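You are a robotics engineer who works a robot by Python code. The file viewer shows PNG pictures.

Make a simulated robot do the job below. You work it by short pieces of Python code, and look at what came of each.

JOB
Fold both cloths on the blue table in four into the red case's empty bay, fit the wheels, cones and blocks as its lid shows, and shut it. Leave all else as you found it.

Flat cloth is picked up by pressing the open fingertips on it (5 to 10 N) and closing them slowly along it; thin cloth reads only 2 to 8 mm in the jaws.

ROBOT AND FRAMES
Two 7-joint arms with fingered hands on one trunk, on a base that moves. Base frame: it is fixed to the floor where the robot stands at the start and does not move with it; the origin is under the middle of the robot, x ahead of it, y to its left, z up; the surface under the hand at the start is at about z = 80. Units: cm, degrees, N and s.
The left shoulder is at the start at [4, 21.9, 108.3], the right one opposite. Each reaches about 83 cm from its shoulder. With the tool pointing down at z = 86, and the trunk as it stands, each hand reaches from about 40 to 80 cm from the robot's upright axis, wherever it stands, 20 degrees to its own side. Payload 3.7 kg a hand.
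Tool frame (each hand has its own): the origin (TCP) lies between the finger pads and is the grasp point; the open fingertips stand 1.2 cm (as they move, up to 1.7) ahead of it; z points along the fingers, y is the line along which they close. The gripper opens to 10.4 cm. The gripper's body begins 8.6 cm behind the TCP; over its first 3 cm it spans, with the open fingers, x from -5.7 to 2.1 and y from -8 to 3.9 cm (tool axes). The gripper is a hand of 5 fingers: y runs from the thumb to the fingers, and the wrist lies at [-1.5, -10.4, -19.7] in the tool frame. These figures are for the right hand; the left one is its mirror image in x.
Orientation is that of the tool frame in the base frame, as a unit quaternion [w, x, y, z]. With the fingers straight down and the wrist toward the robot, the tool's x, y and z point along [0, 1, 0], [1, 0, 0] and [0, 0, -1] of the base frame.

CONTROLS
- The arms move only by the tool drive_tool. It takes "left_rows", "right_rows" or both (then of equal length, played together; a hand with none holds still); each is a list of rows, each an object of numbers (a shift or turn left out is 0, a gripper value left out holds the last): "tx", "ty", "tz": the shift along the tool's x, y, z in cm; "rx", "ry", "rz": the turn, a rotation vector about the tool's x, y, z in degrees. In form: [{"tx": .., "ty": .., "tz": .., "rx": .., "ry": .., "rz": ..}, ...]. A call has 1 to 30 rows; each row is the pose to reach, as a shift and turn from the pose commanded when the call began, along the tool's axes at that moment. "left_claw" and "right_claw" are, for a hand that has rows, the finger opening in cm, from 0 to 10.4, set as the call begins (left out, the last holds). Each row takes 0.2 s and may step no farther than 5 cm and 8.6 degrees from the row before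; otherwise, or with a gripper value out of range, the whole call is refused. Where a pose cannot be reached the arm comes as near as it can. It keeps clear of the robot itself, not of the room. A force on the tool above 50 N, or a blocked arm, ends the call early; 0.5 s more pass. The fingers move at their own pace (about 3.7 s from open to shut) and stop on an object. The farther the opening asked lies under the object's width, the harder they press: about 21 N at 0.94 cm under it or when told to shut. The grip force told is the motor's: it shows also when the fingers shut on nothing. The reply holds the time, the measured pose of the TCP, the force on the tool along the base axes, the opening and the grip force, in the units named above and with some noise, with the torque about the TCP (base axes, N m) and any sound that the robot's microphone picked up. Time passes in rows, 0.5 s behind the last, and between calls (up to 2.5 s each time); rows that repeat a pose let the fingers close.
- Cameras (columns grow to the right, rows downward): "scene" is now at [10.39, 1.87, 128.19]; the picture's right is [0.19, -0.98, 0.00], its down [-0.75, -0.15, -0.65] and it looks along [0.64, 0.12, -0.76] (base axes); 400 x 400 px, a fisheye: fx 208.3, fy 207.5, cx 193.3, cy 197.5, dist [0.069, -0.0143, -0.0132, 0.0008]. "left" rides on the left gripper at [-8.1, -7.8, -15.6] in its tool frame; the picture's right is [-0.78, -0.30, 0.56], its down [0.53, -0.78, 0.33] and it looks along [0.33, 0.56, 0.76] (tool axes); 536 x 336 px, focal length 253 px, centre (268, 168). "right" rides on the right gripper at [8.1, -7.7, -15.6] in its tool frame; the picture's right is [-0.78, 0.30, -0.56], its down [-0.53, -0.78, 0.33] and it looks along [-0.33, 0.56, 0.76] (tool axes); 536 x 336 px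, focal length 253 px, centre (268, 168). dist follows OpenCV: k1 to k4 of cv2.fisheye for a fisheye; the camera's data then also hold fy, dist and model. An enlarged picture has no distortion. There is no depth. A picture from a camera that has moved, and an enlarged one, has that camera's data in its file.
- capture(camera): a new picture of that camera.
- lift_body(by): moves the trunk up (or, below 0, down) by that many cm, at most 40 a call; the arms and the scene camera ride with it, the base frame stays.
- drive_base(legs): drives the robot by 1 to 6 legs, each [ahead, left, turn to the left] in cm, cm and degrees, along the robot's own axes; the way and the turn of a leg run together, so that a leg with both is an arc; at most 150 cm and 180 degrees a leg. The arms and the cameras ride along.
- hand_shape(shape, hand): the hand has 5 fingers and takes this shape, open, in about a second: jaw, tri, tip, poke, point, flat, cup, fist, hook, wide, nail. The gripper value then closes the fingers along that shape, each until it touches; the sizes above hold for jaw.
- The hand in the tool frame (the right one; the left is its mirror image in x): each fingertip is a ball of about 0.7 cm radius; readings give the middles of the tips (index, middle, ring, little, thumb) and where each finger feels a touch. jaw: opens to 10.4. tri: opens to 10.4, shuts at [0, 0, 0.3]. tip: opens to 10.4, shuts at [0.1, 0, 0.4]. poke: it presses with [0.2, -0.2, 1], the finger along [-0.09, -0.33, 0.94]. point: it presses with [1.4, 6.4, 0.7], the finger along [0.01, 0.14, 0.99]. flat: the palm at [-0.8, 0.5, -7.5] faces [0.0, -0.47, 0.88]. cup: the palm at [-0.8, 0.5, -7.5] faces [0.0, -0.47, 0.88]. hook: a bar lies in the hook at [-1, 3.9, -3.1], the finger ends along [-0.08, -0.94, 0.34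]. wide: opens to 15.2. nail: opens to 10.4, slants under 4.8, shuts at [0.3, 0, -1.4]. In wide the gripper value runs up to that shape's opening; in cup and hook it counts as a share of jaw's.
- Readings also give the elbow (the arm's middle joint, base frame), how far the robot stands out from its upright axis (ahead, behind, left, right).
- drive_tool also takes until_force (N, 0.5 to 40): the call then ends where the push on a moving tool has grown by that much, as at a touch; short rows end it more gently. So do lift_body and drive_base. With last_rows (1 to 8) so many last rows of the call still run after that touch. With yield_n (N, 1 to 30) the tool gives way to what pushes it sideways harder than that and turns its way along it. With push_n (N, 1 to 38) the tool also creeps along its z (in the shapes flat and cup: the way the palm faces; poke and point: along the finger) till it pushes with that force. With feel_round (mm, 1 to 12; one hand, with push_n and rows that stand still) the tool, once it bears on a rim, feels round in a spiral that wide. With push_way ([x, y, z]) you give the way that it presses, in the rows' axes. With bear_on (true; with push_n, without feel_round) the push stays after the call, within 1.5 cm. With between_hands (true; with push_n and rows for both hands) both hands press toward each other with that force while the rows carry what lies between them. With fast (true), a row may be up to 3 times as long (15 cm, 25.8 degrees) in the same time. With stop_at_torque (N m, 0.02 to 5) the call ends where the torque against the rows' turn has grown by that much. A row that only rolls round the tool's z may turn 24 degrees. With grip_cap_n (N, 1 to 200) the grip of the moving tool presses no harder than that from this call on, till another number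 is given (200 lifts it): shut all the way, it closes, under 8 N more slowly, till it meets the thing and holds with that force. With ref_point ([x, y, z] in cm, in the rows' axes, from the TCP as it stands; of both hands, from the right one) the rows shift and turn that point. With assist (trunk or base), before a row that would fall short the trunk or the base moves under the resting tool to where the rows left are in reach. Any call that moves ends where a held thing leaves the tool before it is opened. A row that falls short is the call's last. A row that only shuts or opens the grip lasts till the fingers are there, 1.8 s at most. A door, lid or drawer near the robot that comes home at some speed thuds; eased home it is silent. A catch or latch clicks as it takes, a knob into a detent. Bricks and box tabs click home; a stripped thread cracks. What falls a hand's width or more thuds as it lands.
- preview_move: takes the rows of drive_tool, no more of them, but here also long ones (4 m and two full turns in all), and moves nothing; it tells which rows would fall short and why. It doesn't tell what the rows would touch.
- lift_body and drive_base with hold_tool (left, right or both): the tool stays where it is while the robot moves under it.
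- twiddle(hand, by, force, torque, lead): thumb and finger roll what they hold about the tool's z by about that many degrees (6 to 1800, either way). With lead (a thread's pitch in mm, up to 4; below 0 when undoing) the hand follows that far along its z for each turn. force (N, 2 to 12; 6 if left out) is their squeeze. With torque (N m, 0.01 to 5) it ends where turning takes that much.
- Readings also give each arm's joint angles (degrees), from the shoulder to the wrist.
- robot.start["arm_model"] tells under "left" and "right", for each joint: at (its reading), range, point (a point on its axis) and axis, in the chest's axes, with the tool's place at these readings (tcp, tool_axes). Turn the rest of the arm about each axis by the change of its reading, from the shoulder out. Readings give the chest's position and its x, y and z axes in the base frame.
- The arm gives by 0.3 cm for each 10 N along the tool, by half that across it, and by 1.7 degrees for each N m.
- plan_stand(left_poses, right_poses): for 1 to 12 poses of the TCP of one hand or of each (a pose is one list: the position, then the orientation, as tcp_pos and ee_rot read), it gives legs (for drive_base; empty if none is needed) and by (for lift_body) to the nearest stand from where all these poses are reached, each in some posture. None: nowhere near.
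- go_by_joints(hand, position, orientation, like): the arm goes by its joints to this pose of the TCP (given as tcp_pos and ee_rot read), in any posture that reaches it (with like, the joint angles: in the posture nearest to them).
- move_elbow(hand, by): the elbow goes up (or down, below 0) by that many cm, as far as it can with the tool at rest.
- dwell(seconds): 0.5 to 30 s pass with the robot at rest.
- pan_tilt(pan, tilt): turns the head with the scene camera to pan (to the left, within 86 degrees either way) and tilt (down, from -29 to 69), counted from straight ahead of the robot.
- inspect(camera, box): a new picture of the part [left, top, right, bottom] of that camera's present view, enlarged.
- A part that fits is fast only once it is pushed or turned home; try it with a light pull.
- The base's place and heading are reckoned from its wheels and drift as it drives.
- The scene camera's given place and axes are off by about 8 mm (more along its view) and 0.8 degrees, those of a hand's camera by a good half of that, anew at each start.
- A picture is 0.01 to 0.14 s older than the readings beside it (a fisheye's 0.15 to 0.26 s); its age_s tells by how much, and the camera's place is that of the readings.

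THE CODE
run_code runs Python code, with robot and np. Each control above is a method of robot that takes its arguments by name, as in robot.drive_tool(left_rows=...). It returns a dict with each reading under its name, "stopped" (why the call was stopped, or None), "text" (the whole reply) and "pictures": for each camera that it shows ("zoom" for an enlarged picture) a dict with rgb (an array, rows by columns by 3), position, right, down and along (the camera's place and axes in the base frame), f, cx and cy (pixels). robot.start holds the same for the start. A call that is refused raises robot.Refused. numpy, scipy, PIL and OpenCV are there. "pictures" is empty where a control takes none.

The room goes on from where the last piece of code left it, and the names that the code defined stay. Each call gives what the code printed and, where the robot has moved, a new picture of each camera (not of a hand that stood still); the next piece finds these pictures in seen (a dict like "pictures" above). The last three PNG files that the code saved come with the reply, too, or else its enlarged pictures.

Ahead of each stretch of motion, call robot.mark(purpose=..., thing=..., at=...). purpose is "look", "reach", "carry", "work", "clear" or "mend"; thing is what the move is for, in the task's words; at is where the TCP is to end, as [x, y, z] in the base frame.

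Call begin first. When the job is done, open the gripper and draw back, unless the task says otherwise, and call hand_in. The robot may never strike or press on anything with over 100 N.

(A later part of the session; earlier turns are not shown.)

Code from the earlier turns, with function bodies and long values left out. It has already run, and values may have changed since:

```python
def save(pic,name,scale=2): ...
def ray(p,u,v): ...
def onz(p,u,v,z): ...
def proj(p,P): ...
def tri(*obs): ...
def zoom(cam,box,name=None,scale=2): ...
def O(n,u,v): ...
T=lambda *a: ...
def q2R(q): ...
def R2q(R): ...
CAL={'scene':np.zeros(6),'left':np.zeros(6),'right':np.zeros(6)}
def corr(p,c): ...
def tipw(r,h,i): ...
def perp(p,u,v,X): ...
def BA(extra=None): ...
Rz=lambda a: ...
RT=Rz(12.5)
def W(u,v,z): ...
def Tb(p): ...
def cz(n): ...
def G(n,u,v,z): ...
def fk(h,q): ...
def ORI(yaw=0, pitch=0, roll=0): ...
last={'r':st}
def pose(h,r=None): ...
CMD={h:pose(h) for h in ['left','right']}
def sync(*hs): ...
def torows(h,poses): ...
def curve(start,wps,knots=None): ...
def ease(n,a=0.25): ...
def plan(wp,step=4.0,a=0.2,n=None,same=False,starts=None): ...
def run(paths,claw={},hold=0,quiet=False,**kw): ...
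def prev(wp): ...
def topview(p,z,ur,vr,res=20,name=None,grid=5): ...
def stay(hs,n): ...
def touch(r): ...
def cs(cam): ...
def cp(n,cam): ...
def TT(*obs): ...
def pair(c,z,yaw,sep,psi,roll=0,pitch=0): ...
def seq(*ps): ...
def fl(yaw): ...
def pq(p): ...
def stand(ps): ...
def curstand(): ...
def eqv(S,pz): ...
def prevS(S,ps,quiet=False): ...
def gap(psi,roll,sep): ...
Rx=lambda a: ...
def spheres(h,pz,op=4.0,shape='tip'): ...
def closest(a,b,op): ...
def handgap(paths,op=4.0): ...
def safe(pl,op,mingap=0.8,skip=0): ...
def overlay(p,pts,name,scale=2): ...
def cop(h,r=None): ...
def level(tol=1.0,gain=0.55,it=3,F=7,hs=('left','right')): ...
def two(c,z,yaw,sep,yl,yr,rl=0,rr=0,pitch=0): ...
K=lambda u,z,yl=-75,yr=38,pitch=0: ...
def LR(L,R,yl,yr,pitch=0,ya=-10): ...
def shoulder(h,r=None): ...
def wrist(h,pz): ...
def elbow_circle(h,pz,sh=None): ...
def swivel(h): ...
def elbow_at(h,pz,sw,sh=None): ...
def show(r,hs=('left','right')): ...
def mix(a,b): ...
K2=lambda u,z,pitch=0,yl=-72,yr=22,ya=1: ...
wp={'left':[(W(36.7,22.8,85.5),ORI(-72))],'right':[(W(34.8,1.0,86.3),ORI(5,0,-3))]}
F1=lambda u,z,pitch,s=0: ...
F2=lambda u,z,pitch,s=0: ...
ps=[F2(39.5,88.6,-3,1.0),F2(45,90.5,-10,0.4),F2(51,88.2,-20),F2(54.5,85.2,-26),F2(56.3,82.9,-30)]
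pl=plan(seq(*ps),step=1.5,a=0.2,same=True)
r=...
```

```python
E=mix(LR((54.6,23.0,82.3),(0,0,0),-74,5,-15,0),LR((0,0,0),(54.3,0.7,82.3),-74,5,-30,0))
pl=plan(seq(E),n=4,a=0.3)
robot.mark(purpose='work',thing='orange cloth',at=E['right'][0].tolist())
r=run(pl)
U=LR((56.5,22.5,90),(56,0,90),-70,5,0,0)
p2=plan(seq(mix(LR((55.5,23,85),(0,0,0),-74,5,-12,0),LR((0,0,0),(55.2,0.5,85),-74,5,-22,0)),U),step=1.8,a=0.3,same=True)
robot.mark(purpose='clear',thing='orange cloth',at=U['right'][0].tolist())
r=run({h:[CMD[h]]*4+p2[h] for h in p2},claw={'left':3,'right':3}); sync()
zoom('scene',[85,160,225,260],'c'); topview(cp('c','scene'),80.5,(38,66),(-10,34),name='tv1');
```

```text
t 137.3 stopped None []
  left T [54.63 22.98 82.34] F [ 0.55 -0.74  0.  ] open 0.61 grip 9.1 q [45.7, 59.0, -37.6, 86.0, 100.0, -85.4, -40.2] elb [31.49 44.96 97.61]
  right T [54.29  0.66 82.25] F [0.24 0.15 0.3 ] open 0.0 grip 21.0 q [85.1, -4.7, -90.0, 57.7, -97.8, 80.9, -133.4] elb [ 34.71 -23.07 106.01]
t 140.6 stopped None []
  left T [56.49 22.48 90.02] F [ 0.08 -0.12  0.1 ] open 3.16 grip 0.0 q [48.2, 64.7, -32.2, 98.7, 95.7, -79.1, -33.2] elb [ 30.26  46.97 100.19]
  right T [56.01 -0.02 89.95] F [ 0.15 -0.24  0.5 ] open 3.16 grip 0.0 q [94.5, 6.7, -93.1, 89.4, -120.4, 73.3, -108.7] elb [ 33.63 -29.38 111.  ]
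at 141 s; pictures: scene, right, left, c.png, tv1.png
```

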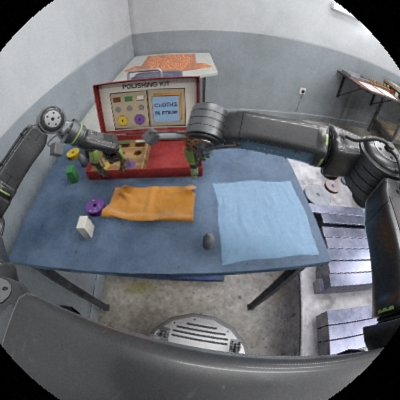

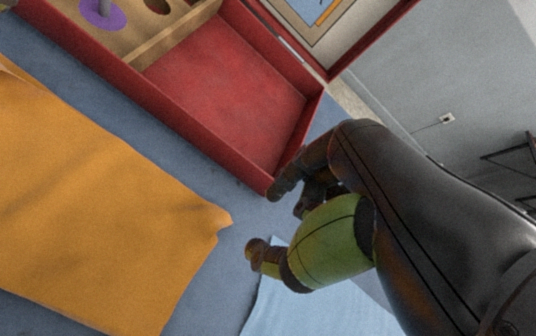

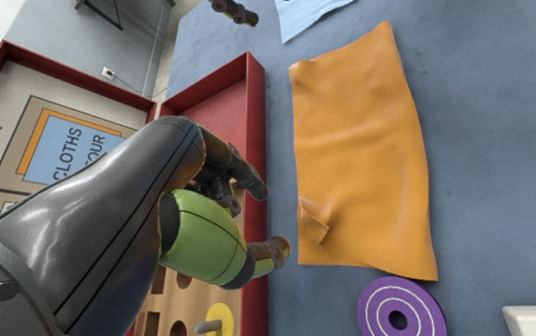

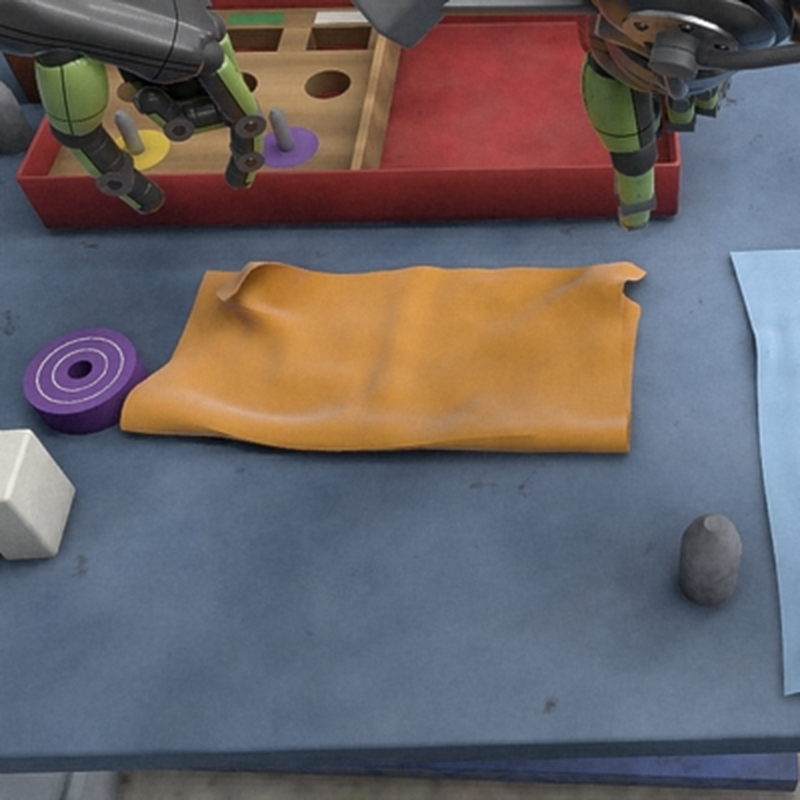

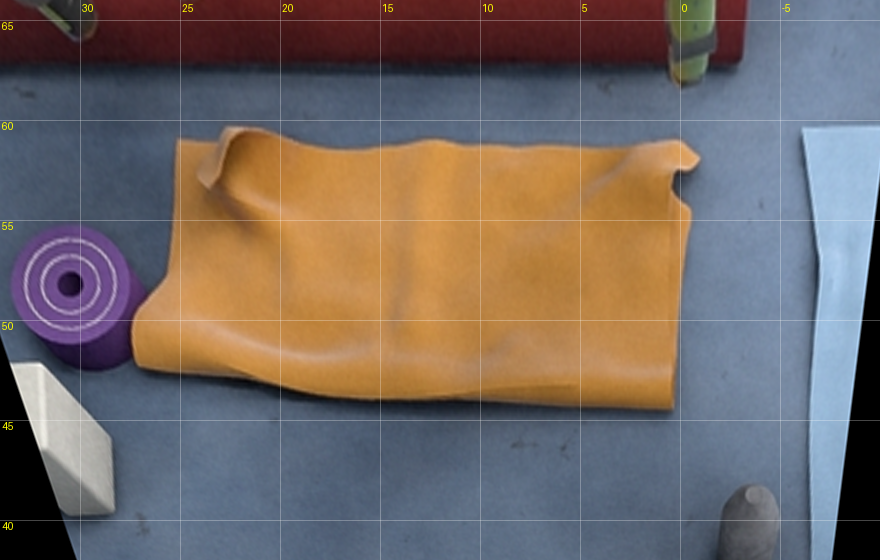

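```python
def PP(Lp,Rp,z,yl,yr,rl=0,rr=0): return {'left':(W(*Lp,z),ORI(yl,0,rl)),'right':(W(*Rp,z),ORI(yr,0,rr))}
pick=lambda z: PP((57.7,13.1),(48.6,14.1),z,-138,-58,0,8)
sq=[two((56,12),90,-40,16,-50,40,0,8),pick(86),pick(81.1),pick(94),two((58,9),97,-48,9.2,-38,34,-5,8),two((62,6.5),95,0,9.2,-32,28,-8,8),two((72,6.5),88,0,9.2,-32,28,-8,8),two((78.5,6.5),83.5,0,9.2,-32,28,-8,8)]
print([closest(p['left'],p['right'],3.5)[0] for p in sq])
for S in [(14,2,0,108.5),(15,4,0,108.5),(15,4,-5,108.5),(14,4,-5,108.5),(15.5,6,-12.3,108.5)]:
    prevS(S,sq); sh=W(S[0],S[1],S[3])+RT@Rz(S[2])@np.array([3.9,21.7,0]); print('   max elbow v',[elbow_at('left',p['left'],90,sh)[1].round(1) for p in sq])
```

```text
[np.float64(8.9), np.float64(2.24), np.float64(2.24), np.float64(2.24), np.float64(2.8), np.float64(2.8), np.float64(2.8), np.float64(2.8)]
(14, 2, 0, 108.5) every row is in reach
   max elbow v [np.float64(46.8), np.float64(39.4), np.float64(39.1), np.float64(39.3), np.float64(42.9), np.float64(45.5), np.float64(40.9), np.float64(35.7)]
(15, 4, 0, 108.5) every row is in reach
   max elbow v [np.float64(48.4), np.float64(40.8), np.float64(40.4), np.float64(40.6), np.float64(44.3), np.float64(46.5), np.float64(42.2), np.float64(37.4)]
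(15, 4, -5, 108.5) every row is in reach
   max elbow v [np.float64(49.1), np.float64(41.7), np.float64(41.4), np.float64(41.6), np.float64(45.1), np.float64(47.0), np.float64(43.1), np.float64(38.8)]
(14, 4, -5, 108.5) every row is in reach
   max elbow v [np.float64(48.7), np.float64(41.1), np.float64(40.8), np.float64(41.0), np.float64(44.6), np.float64(46.7), np.float64(42.6), np.float64(38.0)]
(15.5, 6, -12.3, 108.5) right hand would fall short: row 2, 3, 4 (row 2: joint 2, 6 at its end (1 is at the shoulder); short by 0.5 cm and 3.0 degrees; another posture of the arm reaches the last pose; with assist the robot looks for a place from which t
   max elbow v [np.float64(51.1), np.float64(43.6), np.float64(43.3), np.float64(43.5), np.float64(46.9), np.float64(48.2), np.float64(45.0), np.float64(41.4)]
at 141 s; pictures: scene
```

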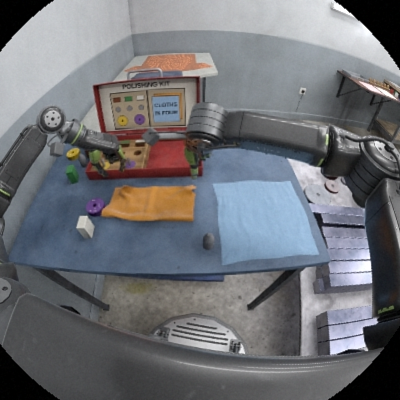

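```python
def leg_to(S):
    c=curstand(); d=Rz(-c[2])@np.array([S[0]-c[0],S[1]-c[1],0]); return [round(float(d[0]),1),round(float(d[1]),1),round(float(S[2]-c[2]),1)]
mid=PP((58,14),(49.5,6),89,-105,-20,0,6)
pl=plan(seq(mid),step=2.5,a=0.3)
if safe(pl,3.2):
    robot.mark(purpose='reach',thing='orange cloth',at=W(48.6,14.1,81.2).tolist())
    r=run(pl); 
    r=robot.drive_base(legs=[leg_to((15,4,-3))],hold_tool='both'); last['r']=r; sync(); show(r); print(curstand())
```

```text
gap [13.6 12.4 11.1  8.7  6.6  5.4  5. ]
every row is in reach
t 142.5 stopped None []
  left T [58.   13.97 88.96] F [ 0.43  0.11 -0.2 ] open 3.16 grip 0.0 q [61.5, 43.1, -40.6, 79.6, 97.6, -97.2, -61.7] elb [38.33 37.49 98.49]
  right T [49.44  6.05 89.08] F [-0.14 -0.17  0.6 ] open 3.16 grip 0.1 q [92.4, -4.9, -92.1, 95.0, -124.9, 93.6, -70.8] elb [ 34.82 -23.09 109.89]
t 145.6 stopped None []
  left T [58.21 13.85 89.06] F [ 0.14  0.17 -0.2 ] open 3.16 grip 0.1 q [58.3, 38.0, -45.0, 102.0, 97.2, -92.2, -45.4] elb [44.5  43.19 96.4 ]
  right T [49.63  5.81 89.1 ] F [0.31 0.03 0.3 ] open 3.16 grip 0.0 q [90.9, 6.3, -90.8, 126.4, -120.3, 111.7, -46.7] elb [ 49.94 -21.   109.19]
[ 15.69   4.34  -3.2  108.72]
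at 146 s; pictures: scene, right, left
```

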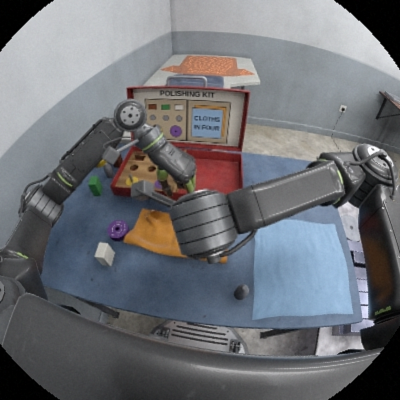

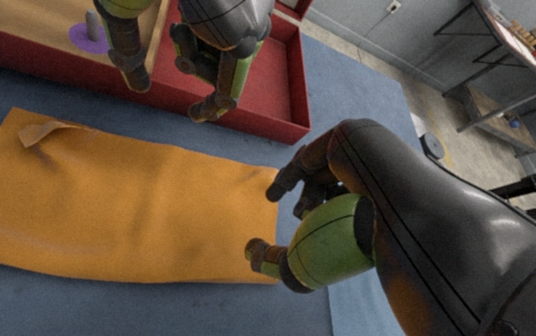

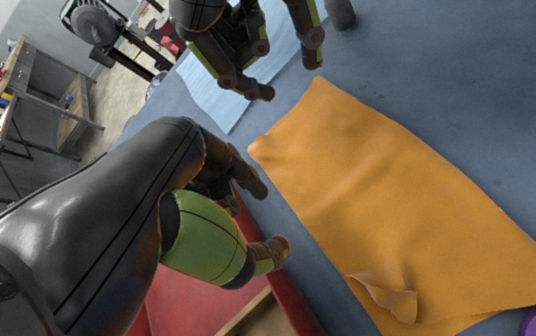

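```python
topview(cs('left'),80.3,(42,66),(-4,30),res=28,name='tv1');topview(cs('right'),80.3,(42,66),(-4,30),res=28,name='tv2');zoom('left',[270,170,390,300],'a');
```

```text
at 146 s; pictures: tv1.png, tv2.png, a.png
```

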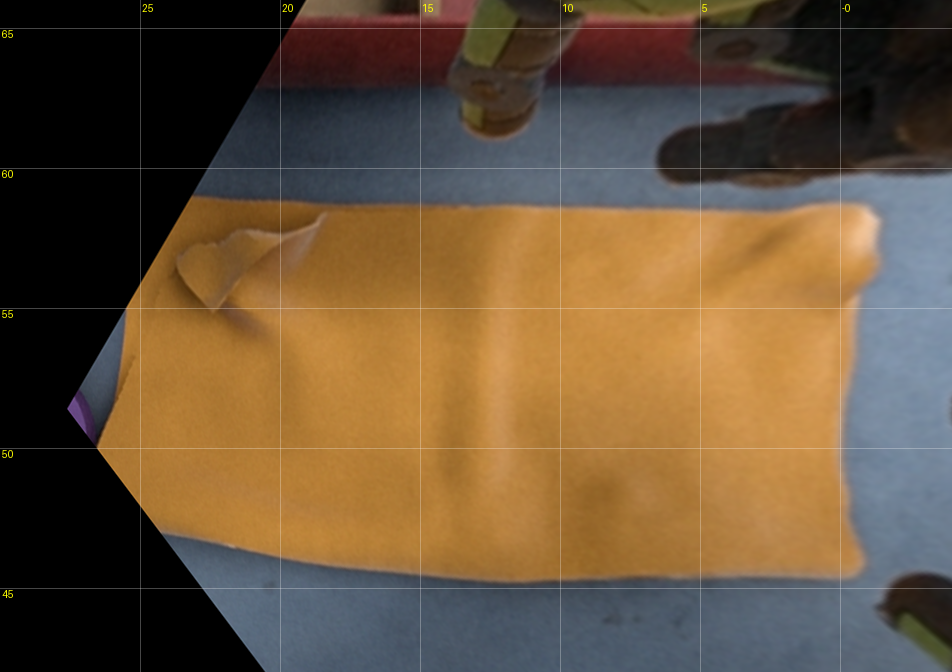

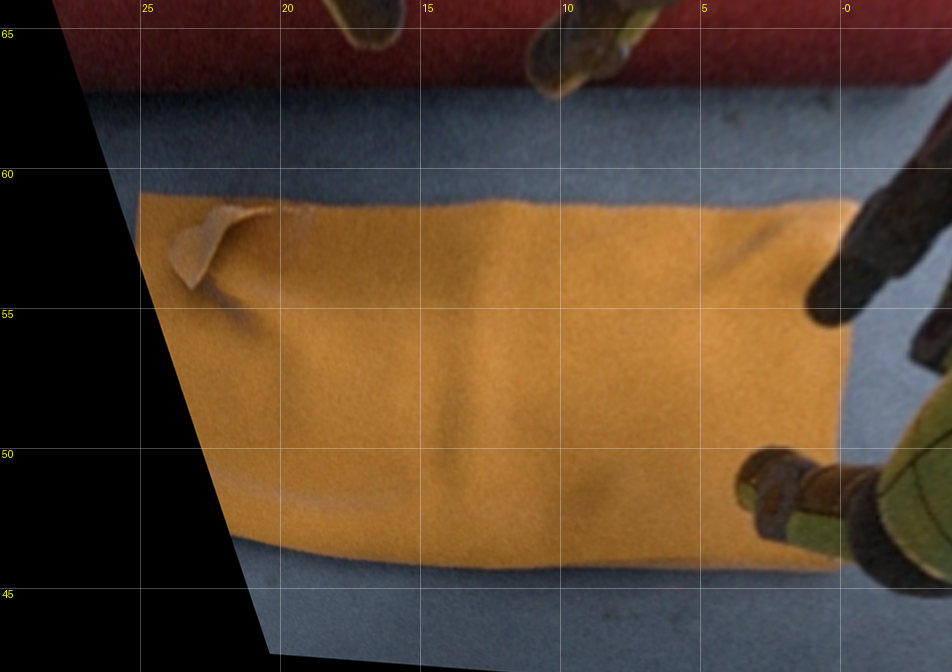

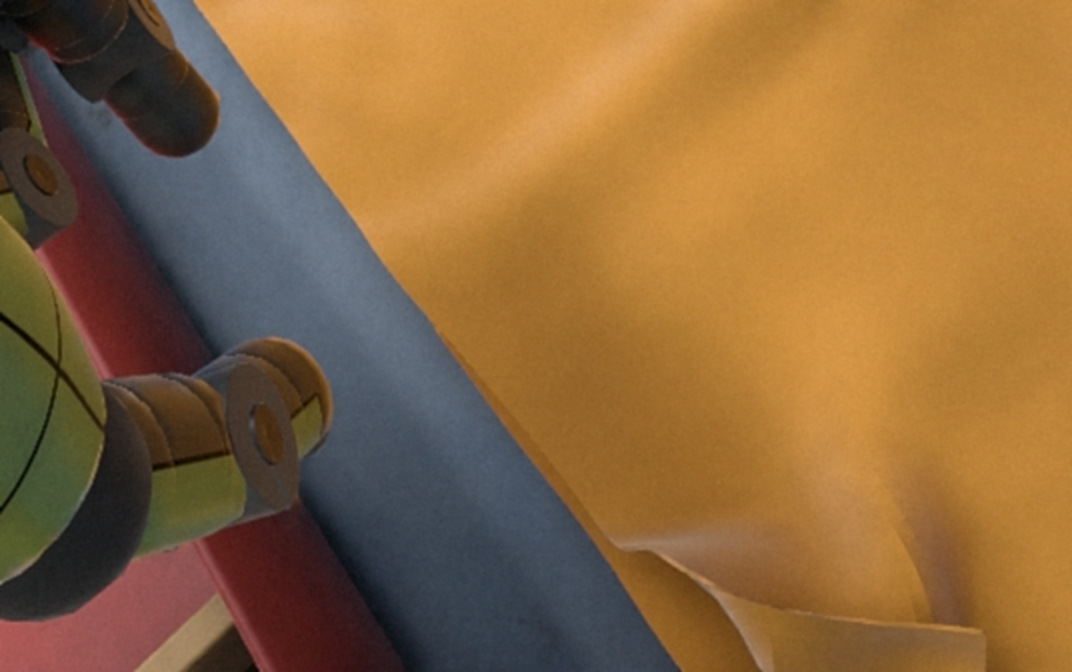

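```python
def PQ(Lp,Rp,zl,zr,yl,yr,pl_=0,pr=0,rl=0,rr=0): return {'left':(W(*Lp,zl),ORI(yl,pl_,rl)),'right':(W(*Rp,zr),ORI(yr,pr,rr))}
Lp,Rp_=(57.4,13.0),(48.2,13.9)
pk=lambda zl,zr: PQ(Lp,Rp_,zl,zr,-138,-57,1.5,-1,0,9)
pl=plan(seq(PQ((57.5,13),(48.5,12.5),86,86,-132,-50,1,0,0,8),pk(82.6,82.6)),step=2,a=0.3,same=True)
if safe(pl,4.2):
    robot.mark(purpose='reach',thing='orange cloth',at=W(*Rp_,81.2).tolist())
    r=run(pl,claw={'left':4.5,'right':3.3}); sync()
    r=run(plan(seq(pk(81.7,81.4)),n=1,a=0),hold=3,push_n=7); touch(r); print(cop('left'),cop('right'))
```

```text
gap [4.6 4.1 3.3 2.6 2.2 2.  2.1 2.2 2.2]
every row is in reach
t 147.9 stopped None []
  left T [57.38 12.99 82.58] F [ 0.59 -0.13 -0.1 ] open 4.47 grip 0.1 q [59.3, 30.8, -55.4, 88.4, 101.6, -101.1, -79.7] elb [46.33 39.41 95.4 ]
  right T [48.19 13.95 82.61] F [ 0.25 -0.26  0.8 ] open 3.39 grip 0.1 q [87.8, -18.4, -100.9, 97.8, -107.6, 114.3, -8.2] elb [ 48.32  -7.53 107.3 ]
t 149.0 stopped None []
  left T [57.47 12.96 81.43] F [-0.01  0.41  6.3 ] open 4.52 grip 0.1 q [58.3, 30.7, -55.8, 87.7, 100.4, -100.3, -81.1] elb [46.11 39.36 94.98]
  right T [48.35 13.93 80.96] F [-0.83 -1.45  8.2 ] open 3.45 grip 0.1 q [86.5, -18.9, -103.4, 96.4, -109.1, 112.8, -8.3] elb [ 48.18  -7.19 106.51]
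left_mean force: [-0.09, 0.24, 6.52]
left_moment: [0.09, -0.05, 0.01]
left_touch: [-, -, -, -, [-0.37, -3.34, 1.22]]
right_mean force: [0.09, -0.75, 4.25]
right_moment: [-0.09, -0.03, -0.03]
[-0.13 -1.6 ] [-0.49  0.97]
at 149 s; pictures: scene, right, left
```

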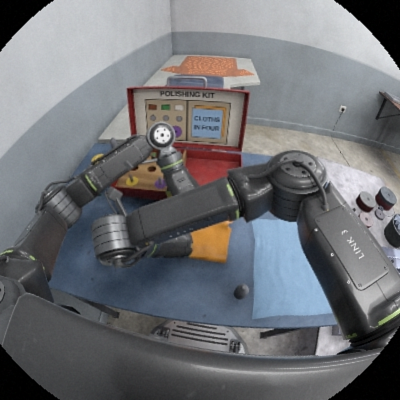

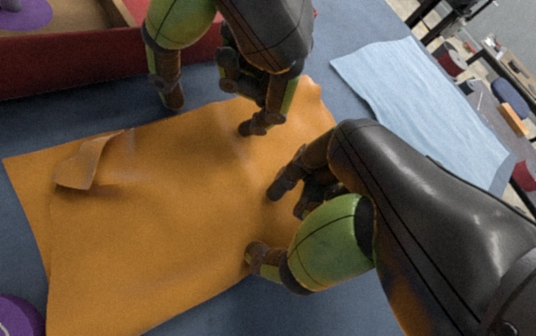

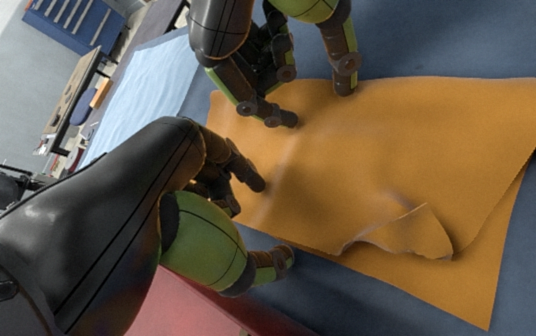

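```python
robot.mark(purpose='work',thing='orange cloth',at=CMD['right'][0].tolist())
r=run({'left':[(CMD['left'][0],CMD['left'][1]@Rx(0.4))]*8,'right':[(CMD['right'][0],CMD['right'][1]@Rx(-0.4))]*8},claw={'left':0,'right':0},push_n=7); touch(r)
print([r[h+'_fingertips'][i] for h in ['left','right'] for i in (0,4)])
zoom('left',[200,160,340,290],'a');zoom('right',[150,60,290,190],'b');
```

```text
t 151.1 stopped None []
  left T [57.55 13.03 81.51] F [1.67 1.99 6.7 ] open 1.86 grip 0.1 q [58.6, 30.5, -55.9, 87.8, 100.0, -100.5, -80.6] elb [46.21 39.31 95.1 ]
  right T [48.38 14.   80.98] F [-0.09 -0.39  5.2 ] open 1.28 grip 14.6 q [86.6, -19.0, -103.4, 96.5, -109.0, 112.8, -8.2] elb [ 48.17  -7.2  106.59]
left_mean force: [-0.1, 0.91, 7.39]
left_moment: [0.08, 0.0, -0.04]
left_touch: [-, -, -, -, [-0.35, -1.6, 1.29]]
right_mean force: [0.24, -0.26, 6.96]
right_moment: [-0.04, -0.06, 0.01]
[[0.03, 2.2, 0.39], [0.05, -1.38, 0.37], [0.08, 2.21, 0.27], [0.07, -0.22, 0.28]]
at 153 s; pictures: scene, right, left, a.png, b.png
```

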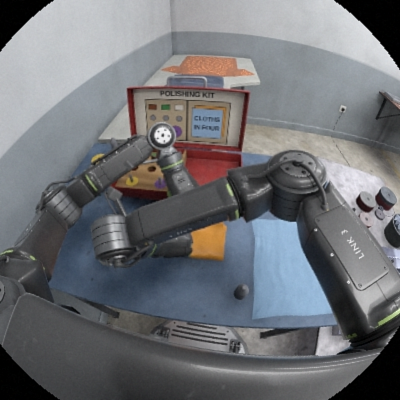

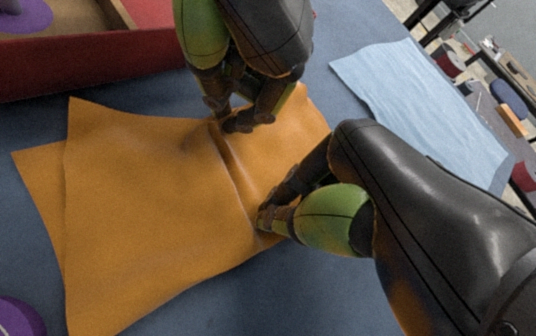

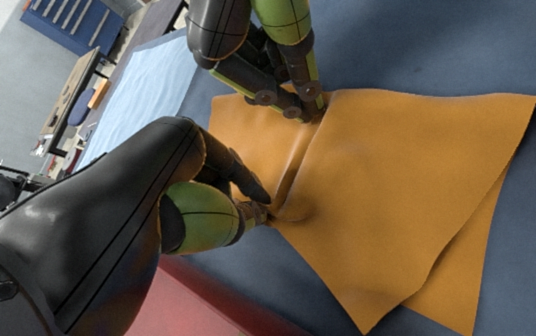

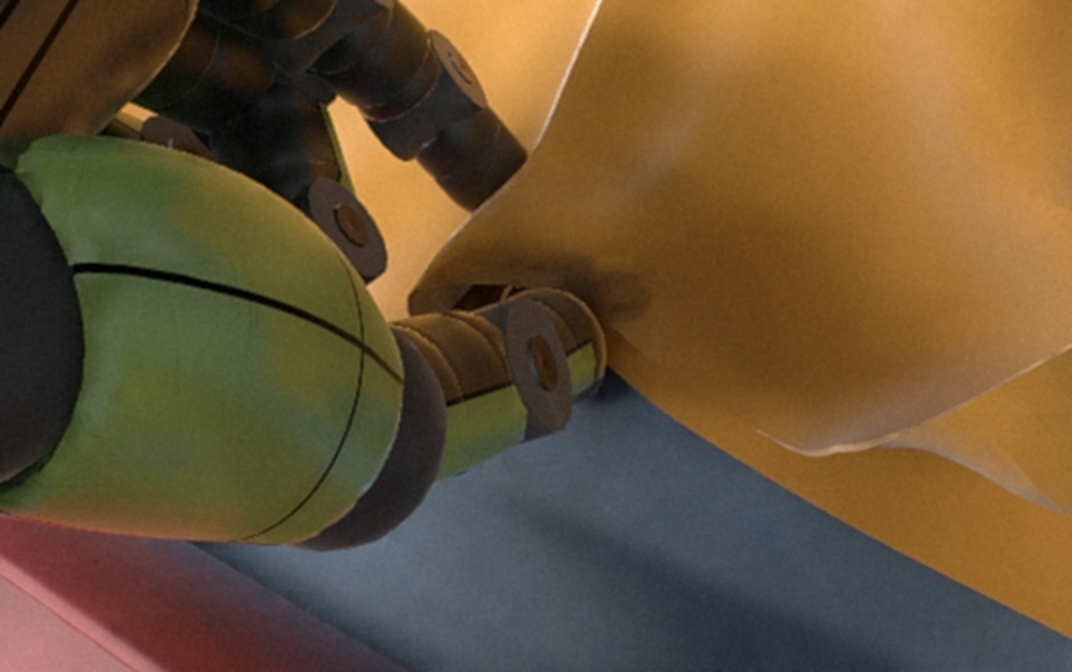

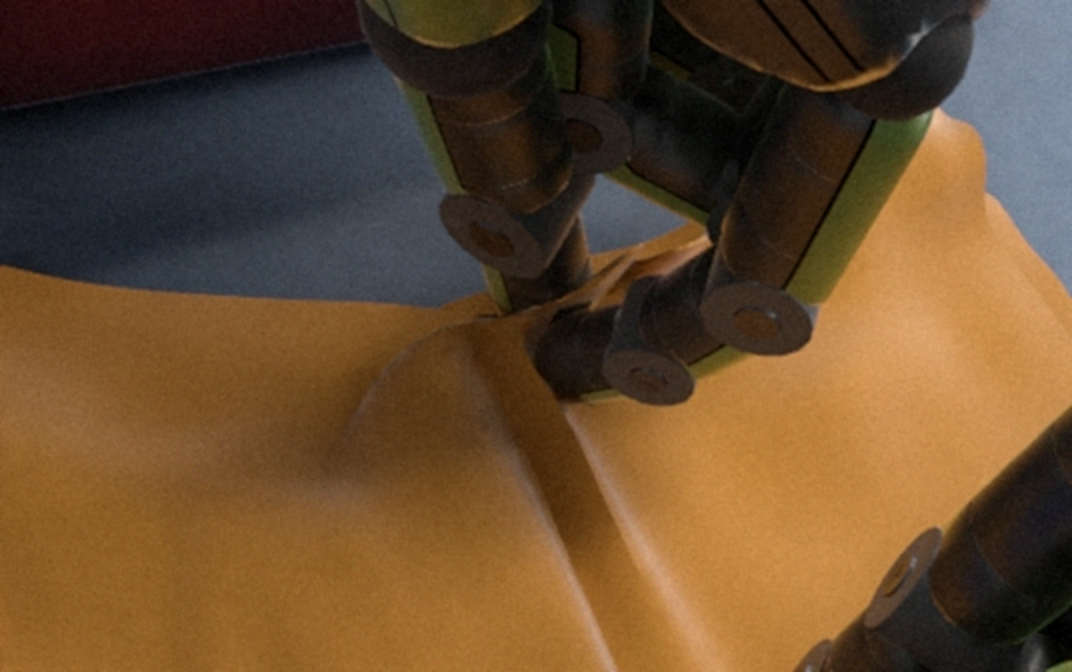

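```python
zoom('left',[200,160,340,290],'c')
pl=plan({h:[(CMD[h][0]+[0,0,5.3],CMD[h][1])] for h in ['left','right']},step=1.2,a=0.25)
if safe(pl,0):
    r=run(pl); sync(); print([r[h+'_fingertips'][i] for h in ['left','right'] for i in (0,4)])
    zoom('left',[200,150,400,336],'a');zoom('right',[60,40,290,230],'b');
```

```text
gap [3.4 3.4 3.4 3.4 3.4 3.4]
every row is in reach
t 154.4 stopped stopped in row 4 (right hand): the held thing left the tool; the commanded pose is now the measured one []
  left T [57.44 13.03 84.16] F [ 0.29 -0.06 -0.1 ] open 0.32 grip 20.8 q [60.8, 30.5, -54.5, 89.1, 102.5, -102.7, -77.7] elb [46.72 39.33 96.02]
  right T [48.31 14.02 83.69] F [ 0.37 -0.18  0.2 ] open 0.0 grip 15.4 q [88.7, -18.6, -99.3, 97.7, -106.9, 115.9, -8.8] elb [ 48.33  -7.46 107.7 ]
[[-0.04, 1.5, 0.28], [0.71, 0.63, 0.03], [0.23, 0.75, 0.49], [-0.08, -0.11, 0.34]]
at 155 s; pictures: scene, right, left, c.png, a.png, b.png
```

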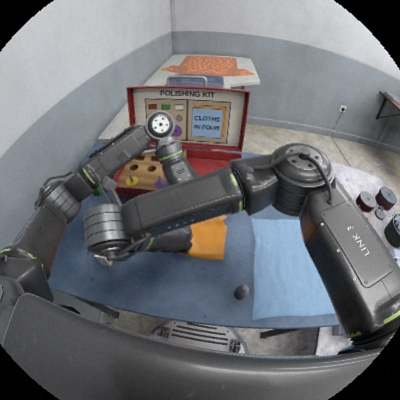

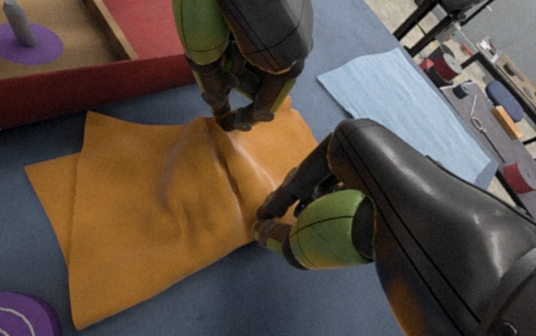

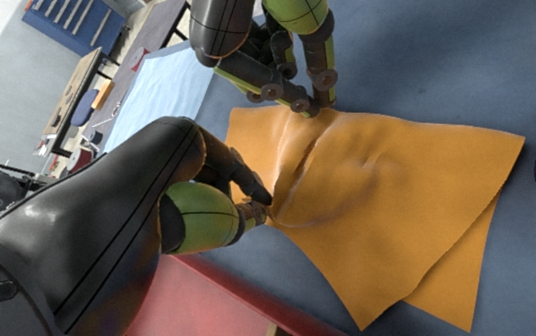

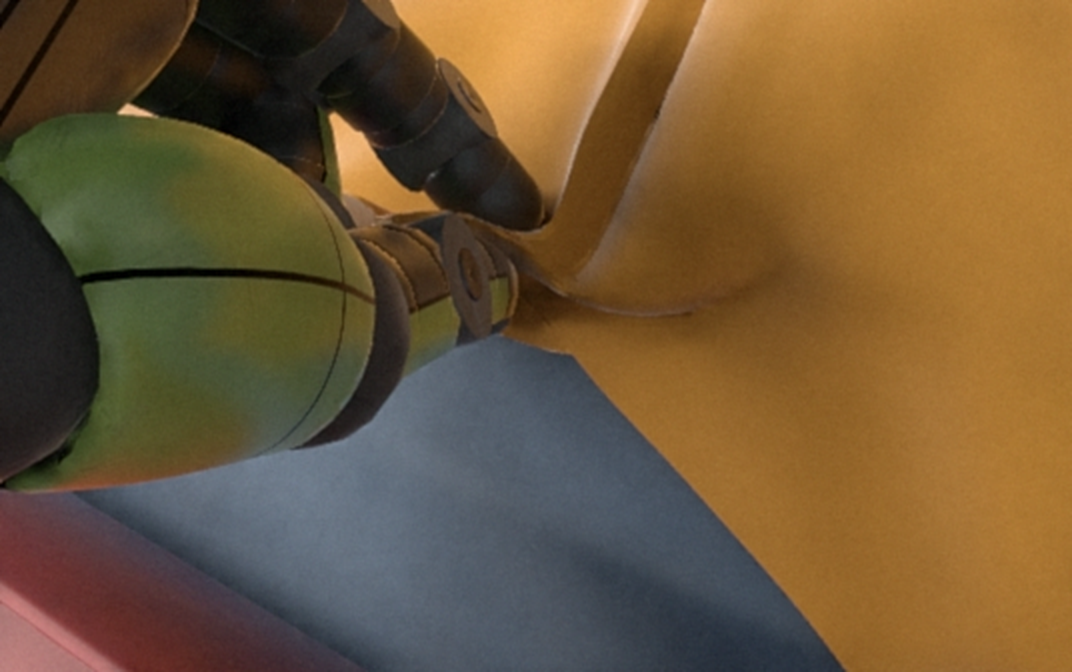

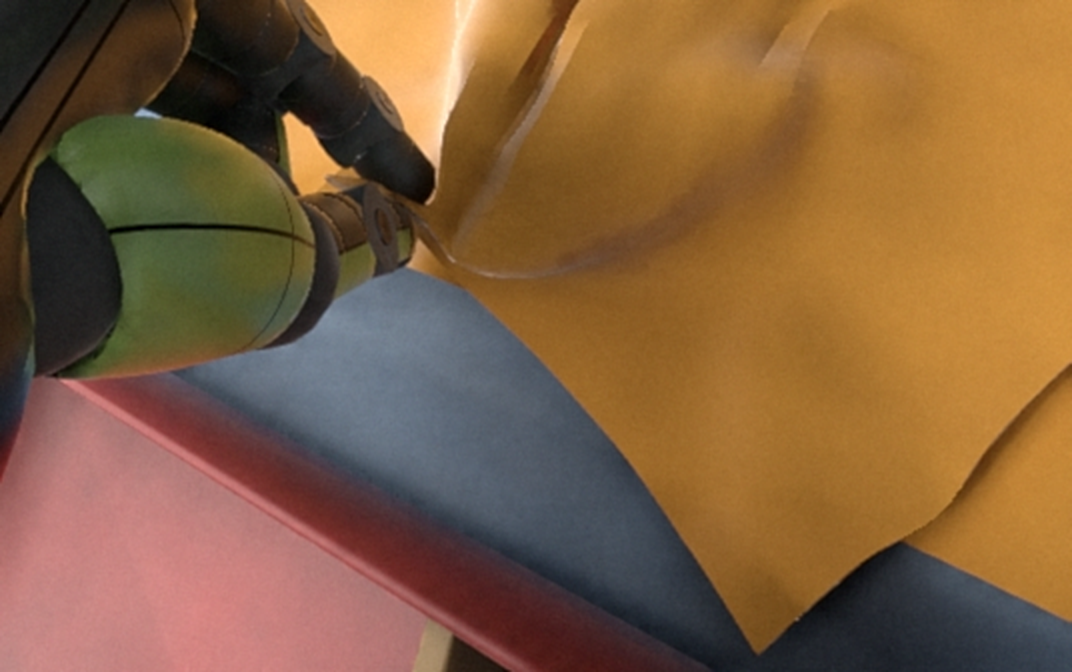

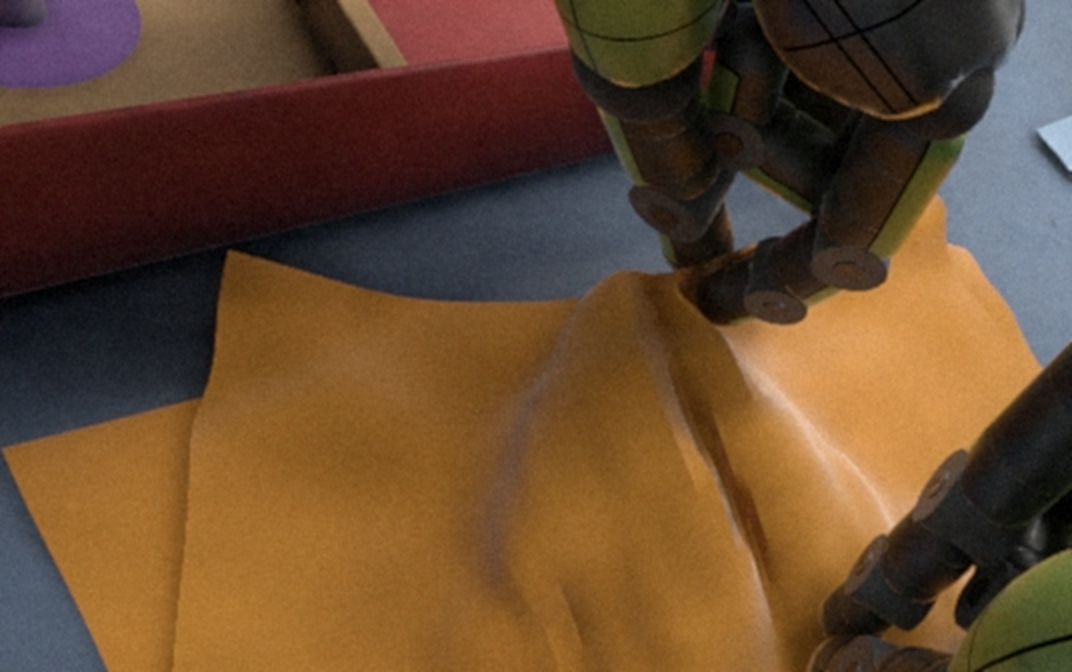

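```python
print(r['text'][-600:])
zoom('left',[240,60,400,180],'a');zoom('right',[190,130,330,280],'b')
for nm,A,B in [('top corner L',(361,331),(87,111)),('bottom corner L',(471,333),(24,166)),('fold L',(525,137),(78,329))]:
    print(nm,TT((cs('left'),*A),(cs('right'),*B)))
zoom('scene',[180,205,240,270],'c');
```

```text
-18.6, -99.3, 97.7, -106.9, 115.9, -8.8]
right_elbow: [48.8, 3.18, 107.7]
left joints allow a turn about the tool's z of: [110.0, -120.0]
right joints allow a turn about the tool's z of: [240.0, -210.0]
trunk travel left (down, up): [-32.4, 14.7]
robot x, y, heading: [14.38, 7.64, 9.3]
stands out: [56.0, 39.0, 45.0, 29.0]
chest position: [14.38, 7.86, 108.65]
chest axes: [[0.987, 0.1609, -0.0019], [-0.1609, 0.987, -0.0017], [0.0016, 0.0019, 1.0]]
head pan, tilt: [11.2, 49.5]
stops so far: 1
stopped in row 4 (right hand): the held thing left the tool; the commanded pose is now the measured one
top corner L (array([61.98, 20.17, 81.53]), [0.0, 0.0])
bottom corner L (array([59.81, 24.87, 80.62]), [0.13, 0.13])
fold L (array([49.38, 25.91, 81.89]), [0.08, 0.08])
at 155 s; pictures: a.png, b.png, c.png
```

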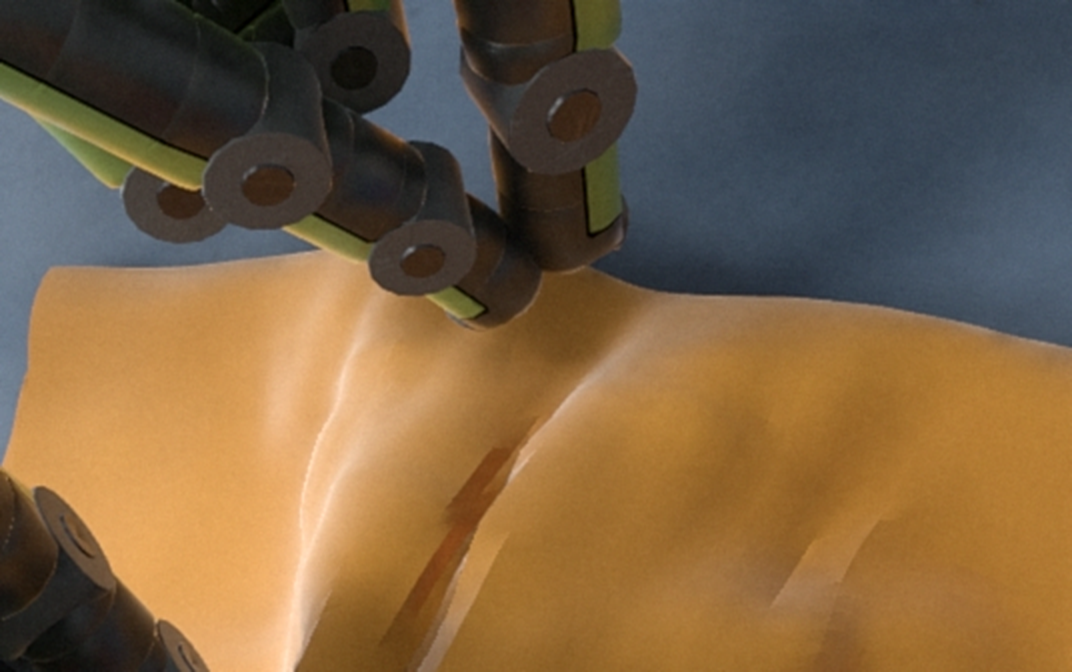

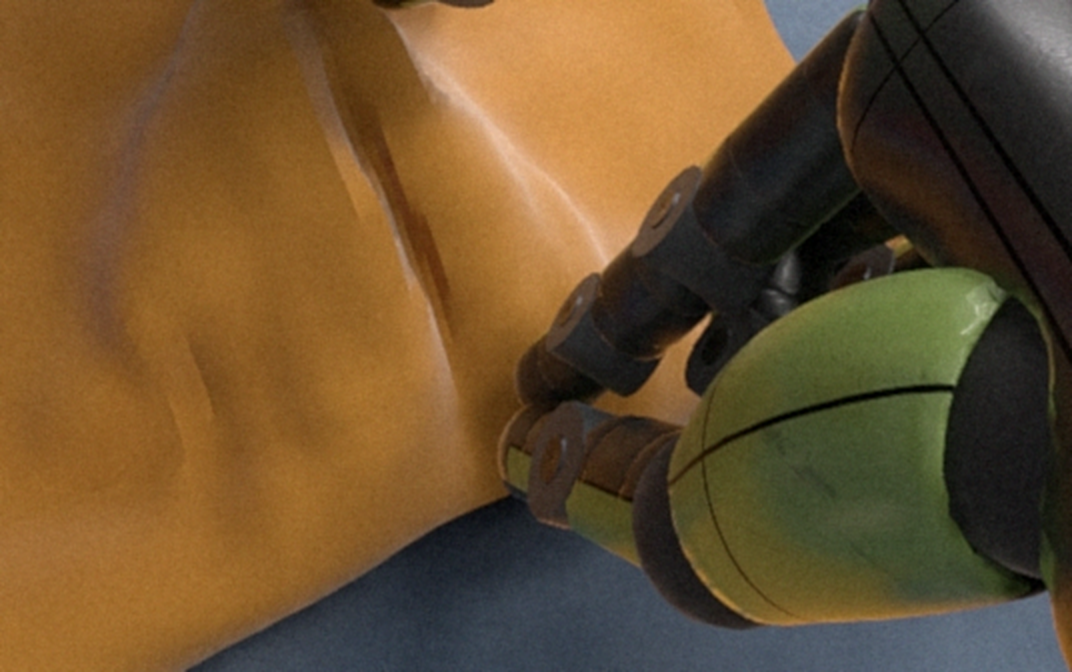

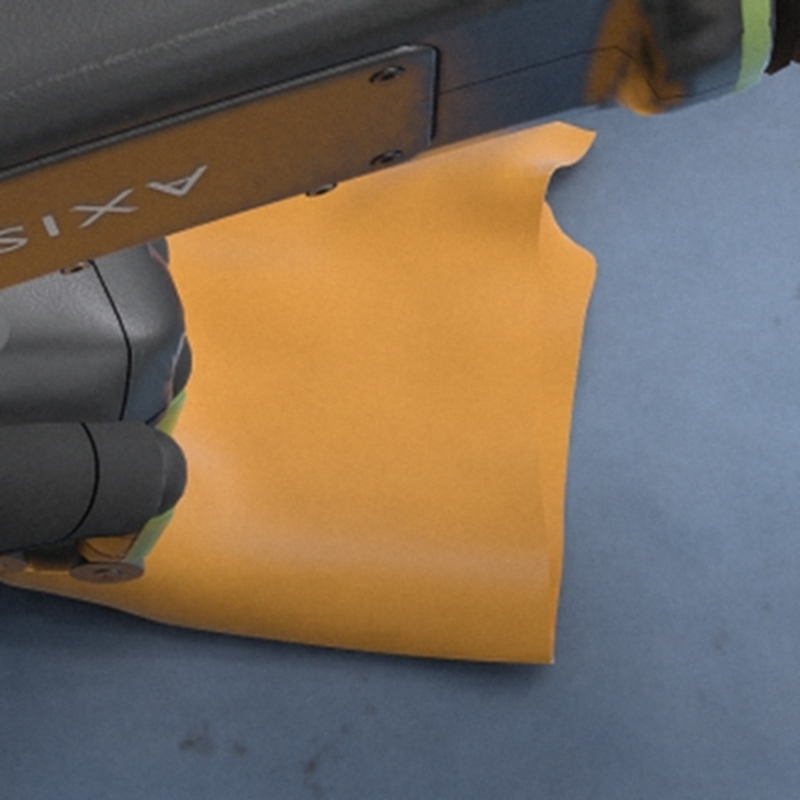

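```python
p=corr(zoom('left',[190,140,400,336]),CAL['left'])
overlay(p,[W(58.75+max(v-13,0)*0.09,v,80.2) for v in np.arange(0,25.1,1.0)],'a')
p=corr(zoom('right',[60,60,330,230]),CAL['right'])
overlay(p,[W(58.75+max(v-13,0)*0.09,v,80.2) for v in np.arange(0,25.1,1.0)],'b')
```

```text
at 155 s; pictures: a.png, b.png
```

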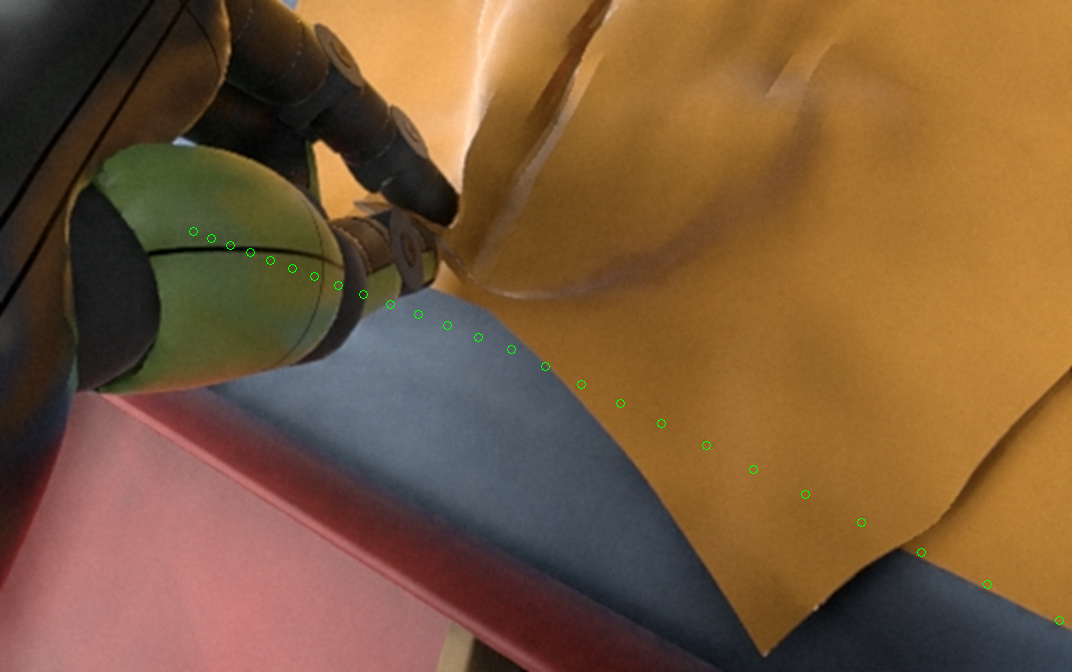

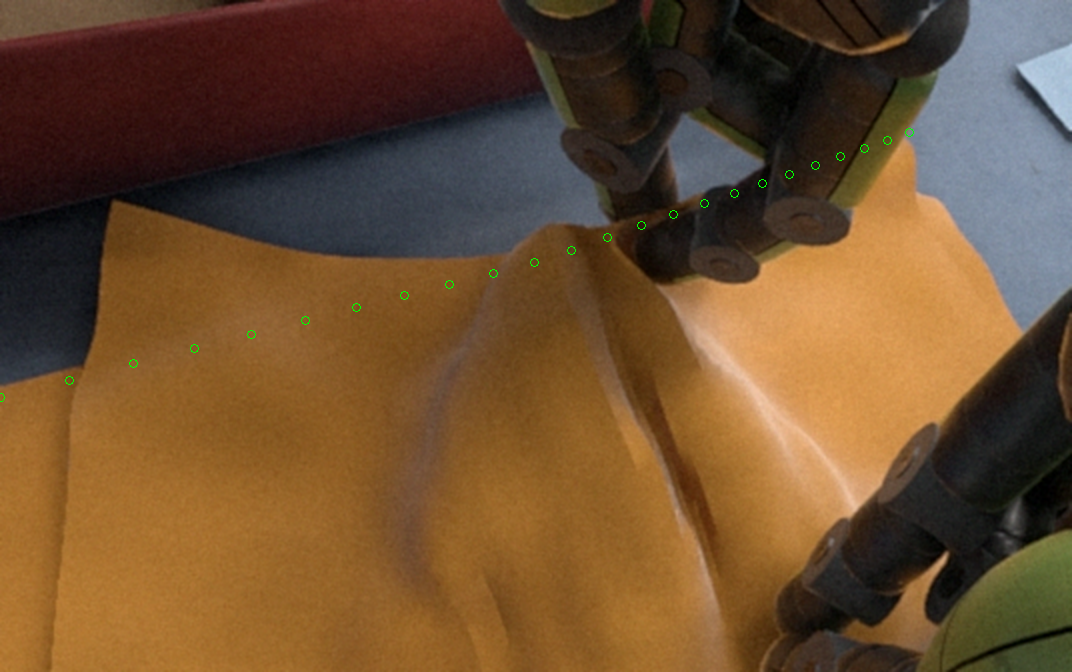

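```python
robot.mark(purpose='mend',thing='orange cloth',at=W(48.3,13.6,81).tolist())
oR_=ORI(-60,0,10)
tg={'left':(CMD['left'][0]+[0,0,-1.2],CMD['left'][1]),'right':(W(48.3,13.6,82.8),oR_)}
pl=plan(seq(tg),n=6,a=0.3)
if safe(pl,3):
    r=run(pl,claw={'right':3.3}); sync()
    r=run(plan({'right':[(W(48.3,13.6,81.4),oR_)]},n=1,a=0),hold=3,push_n=5.5); touch(r); print(cop('right'))
    zoom('right',[190,130,330,290],'b')
```

```text
gap [2.5 2.6 2.6 2.7 2.7 2.8]
every row is in reach
t 157.2 stopped None []
  left T [57.44 13.05 83.  ] F [0.22 0.05 0.1 ] open 0.35 grip 21.2 q [59.8, 30.6, -54.8, 88.8, 101.5, -102.0, -78.7] elb [46.43 39.39 95.4 ]
  right T [48.32 13.55 82.79] F [ 0.17 -0.14  0.6 ] open 3.31 grip 0.1 q [89.1, -19.1, -101.5, 97.2, -105.5, 114.9, -5.0] elb [ 48.32  -7.11 107.69]
t 158.5 stopped None []
  right T [48.35 13.64 80.89] F [ 0.27 -0.16  0.7 ] open 3.07 grip 2.8 q [87.4, -19.7, -104.0, 96.1, -107.0, 113.1, -4.7] elb [ 48.15  -6.89 106.8 ]
left_mean force: [0.22, 0.0, 0.02]
left_moment: [0.01, 0.05, -0.03]
right_mean force: [0.31, -0.15, 1.41]
right_moment: [0.01, 0.05, 0.0]
[-5.01 -6.59]
at 159 s; pictures: scene, right, left, b.png
```

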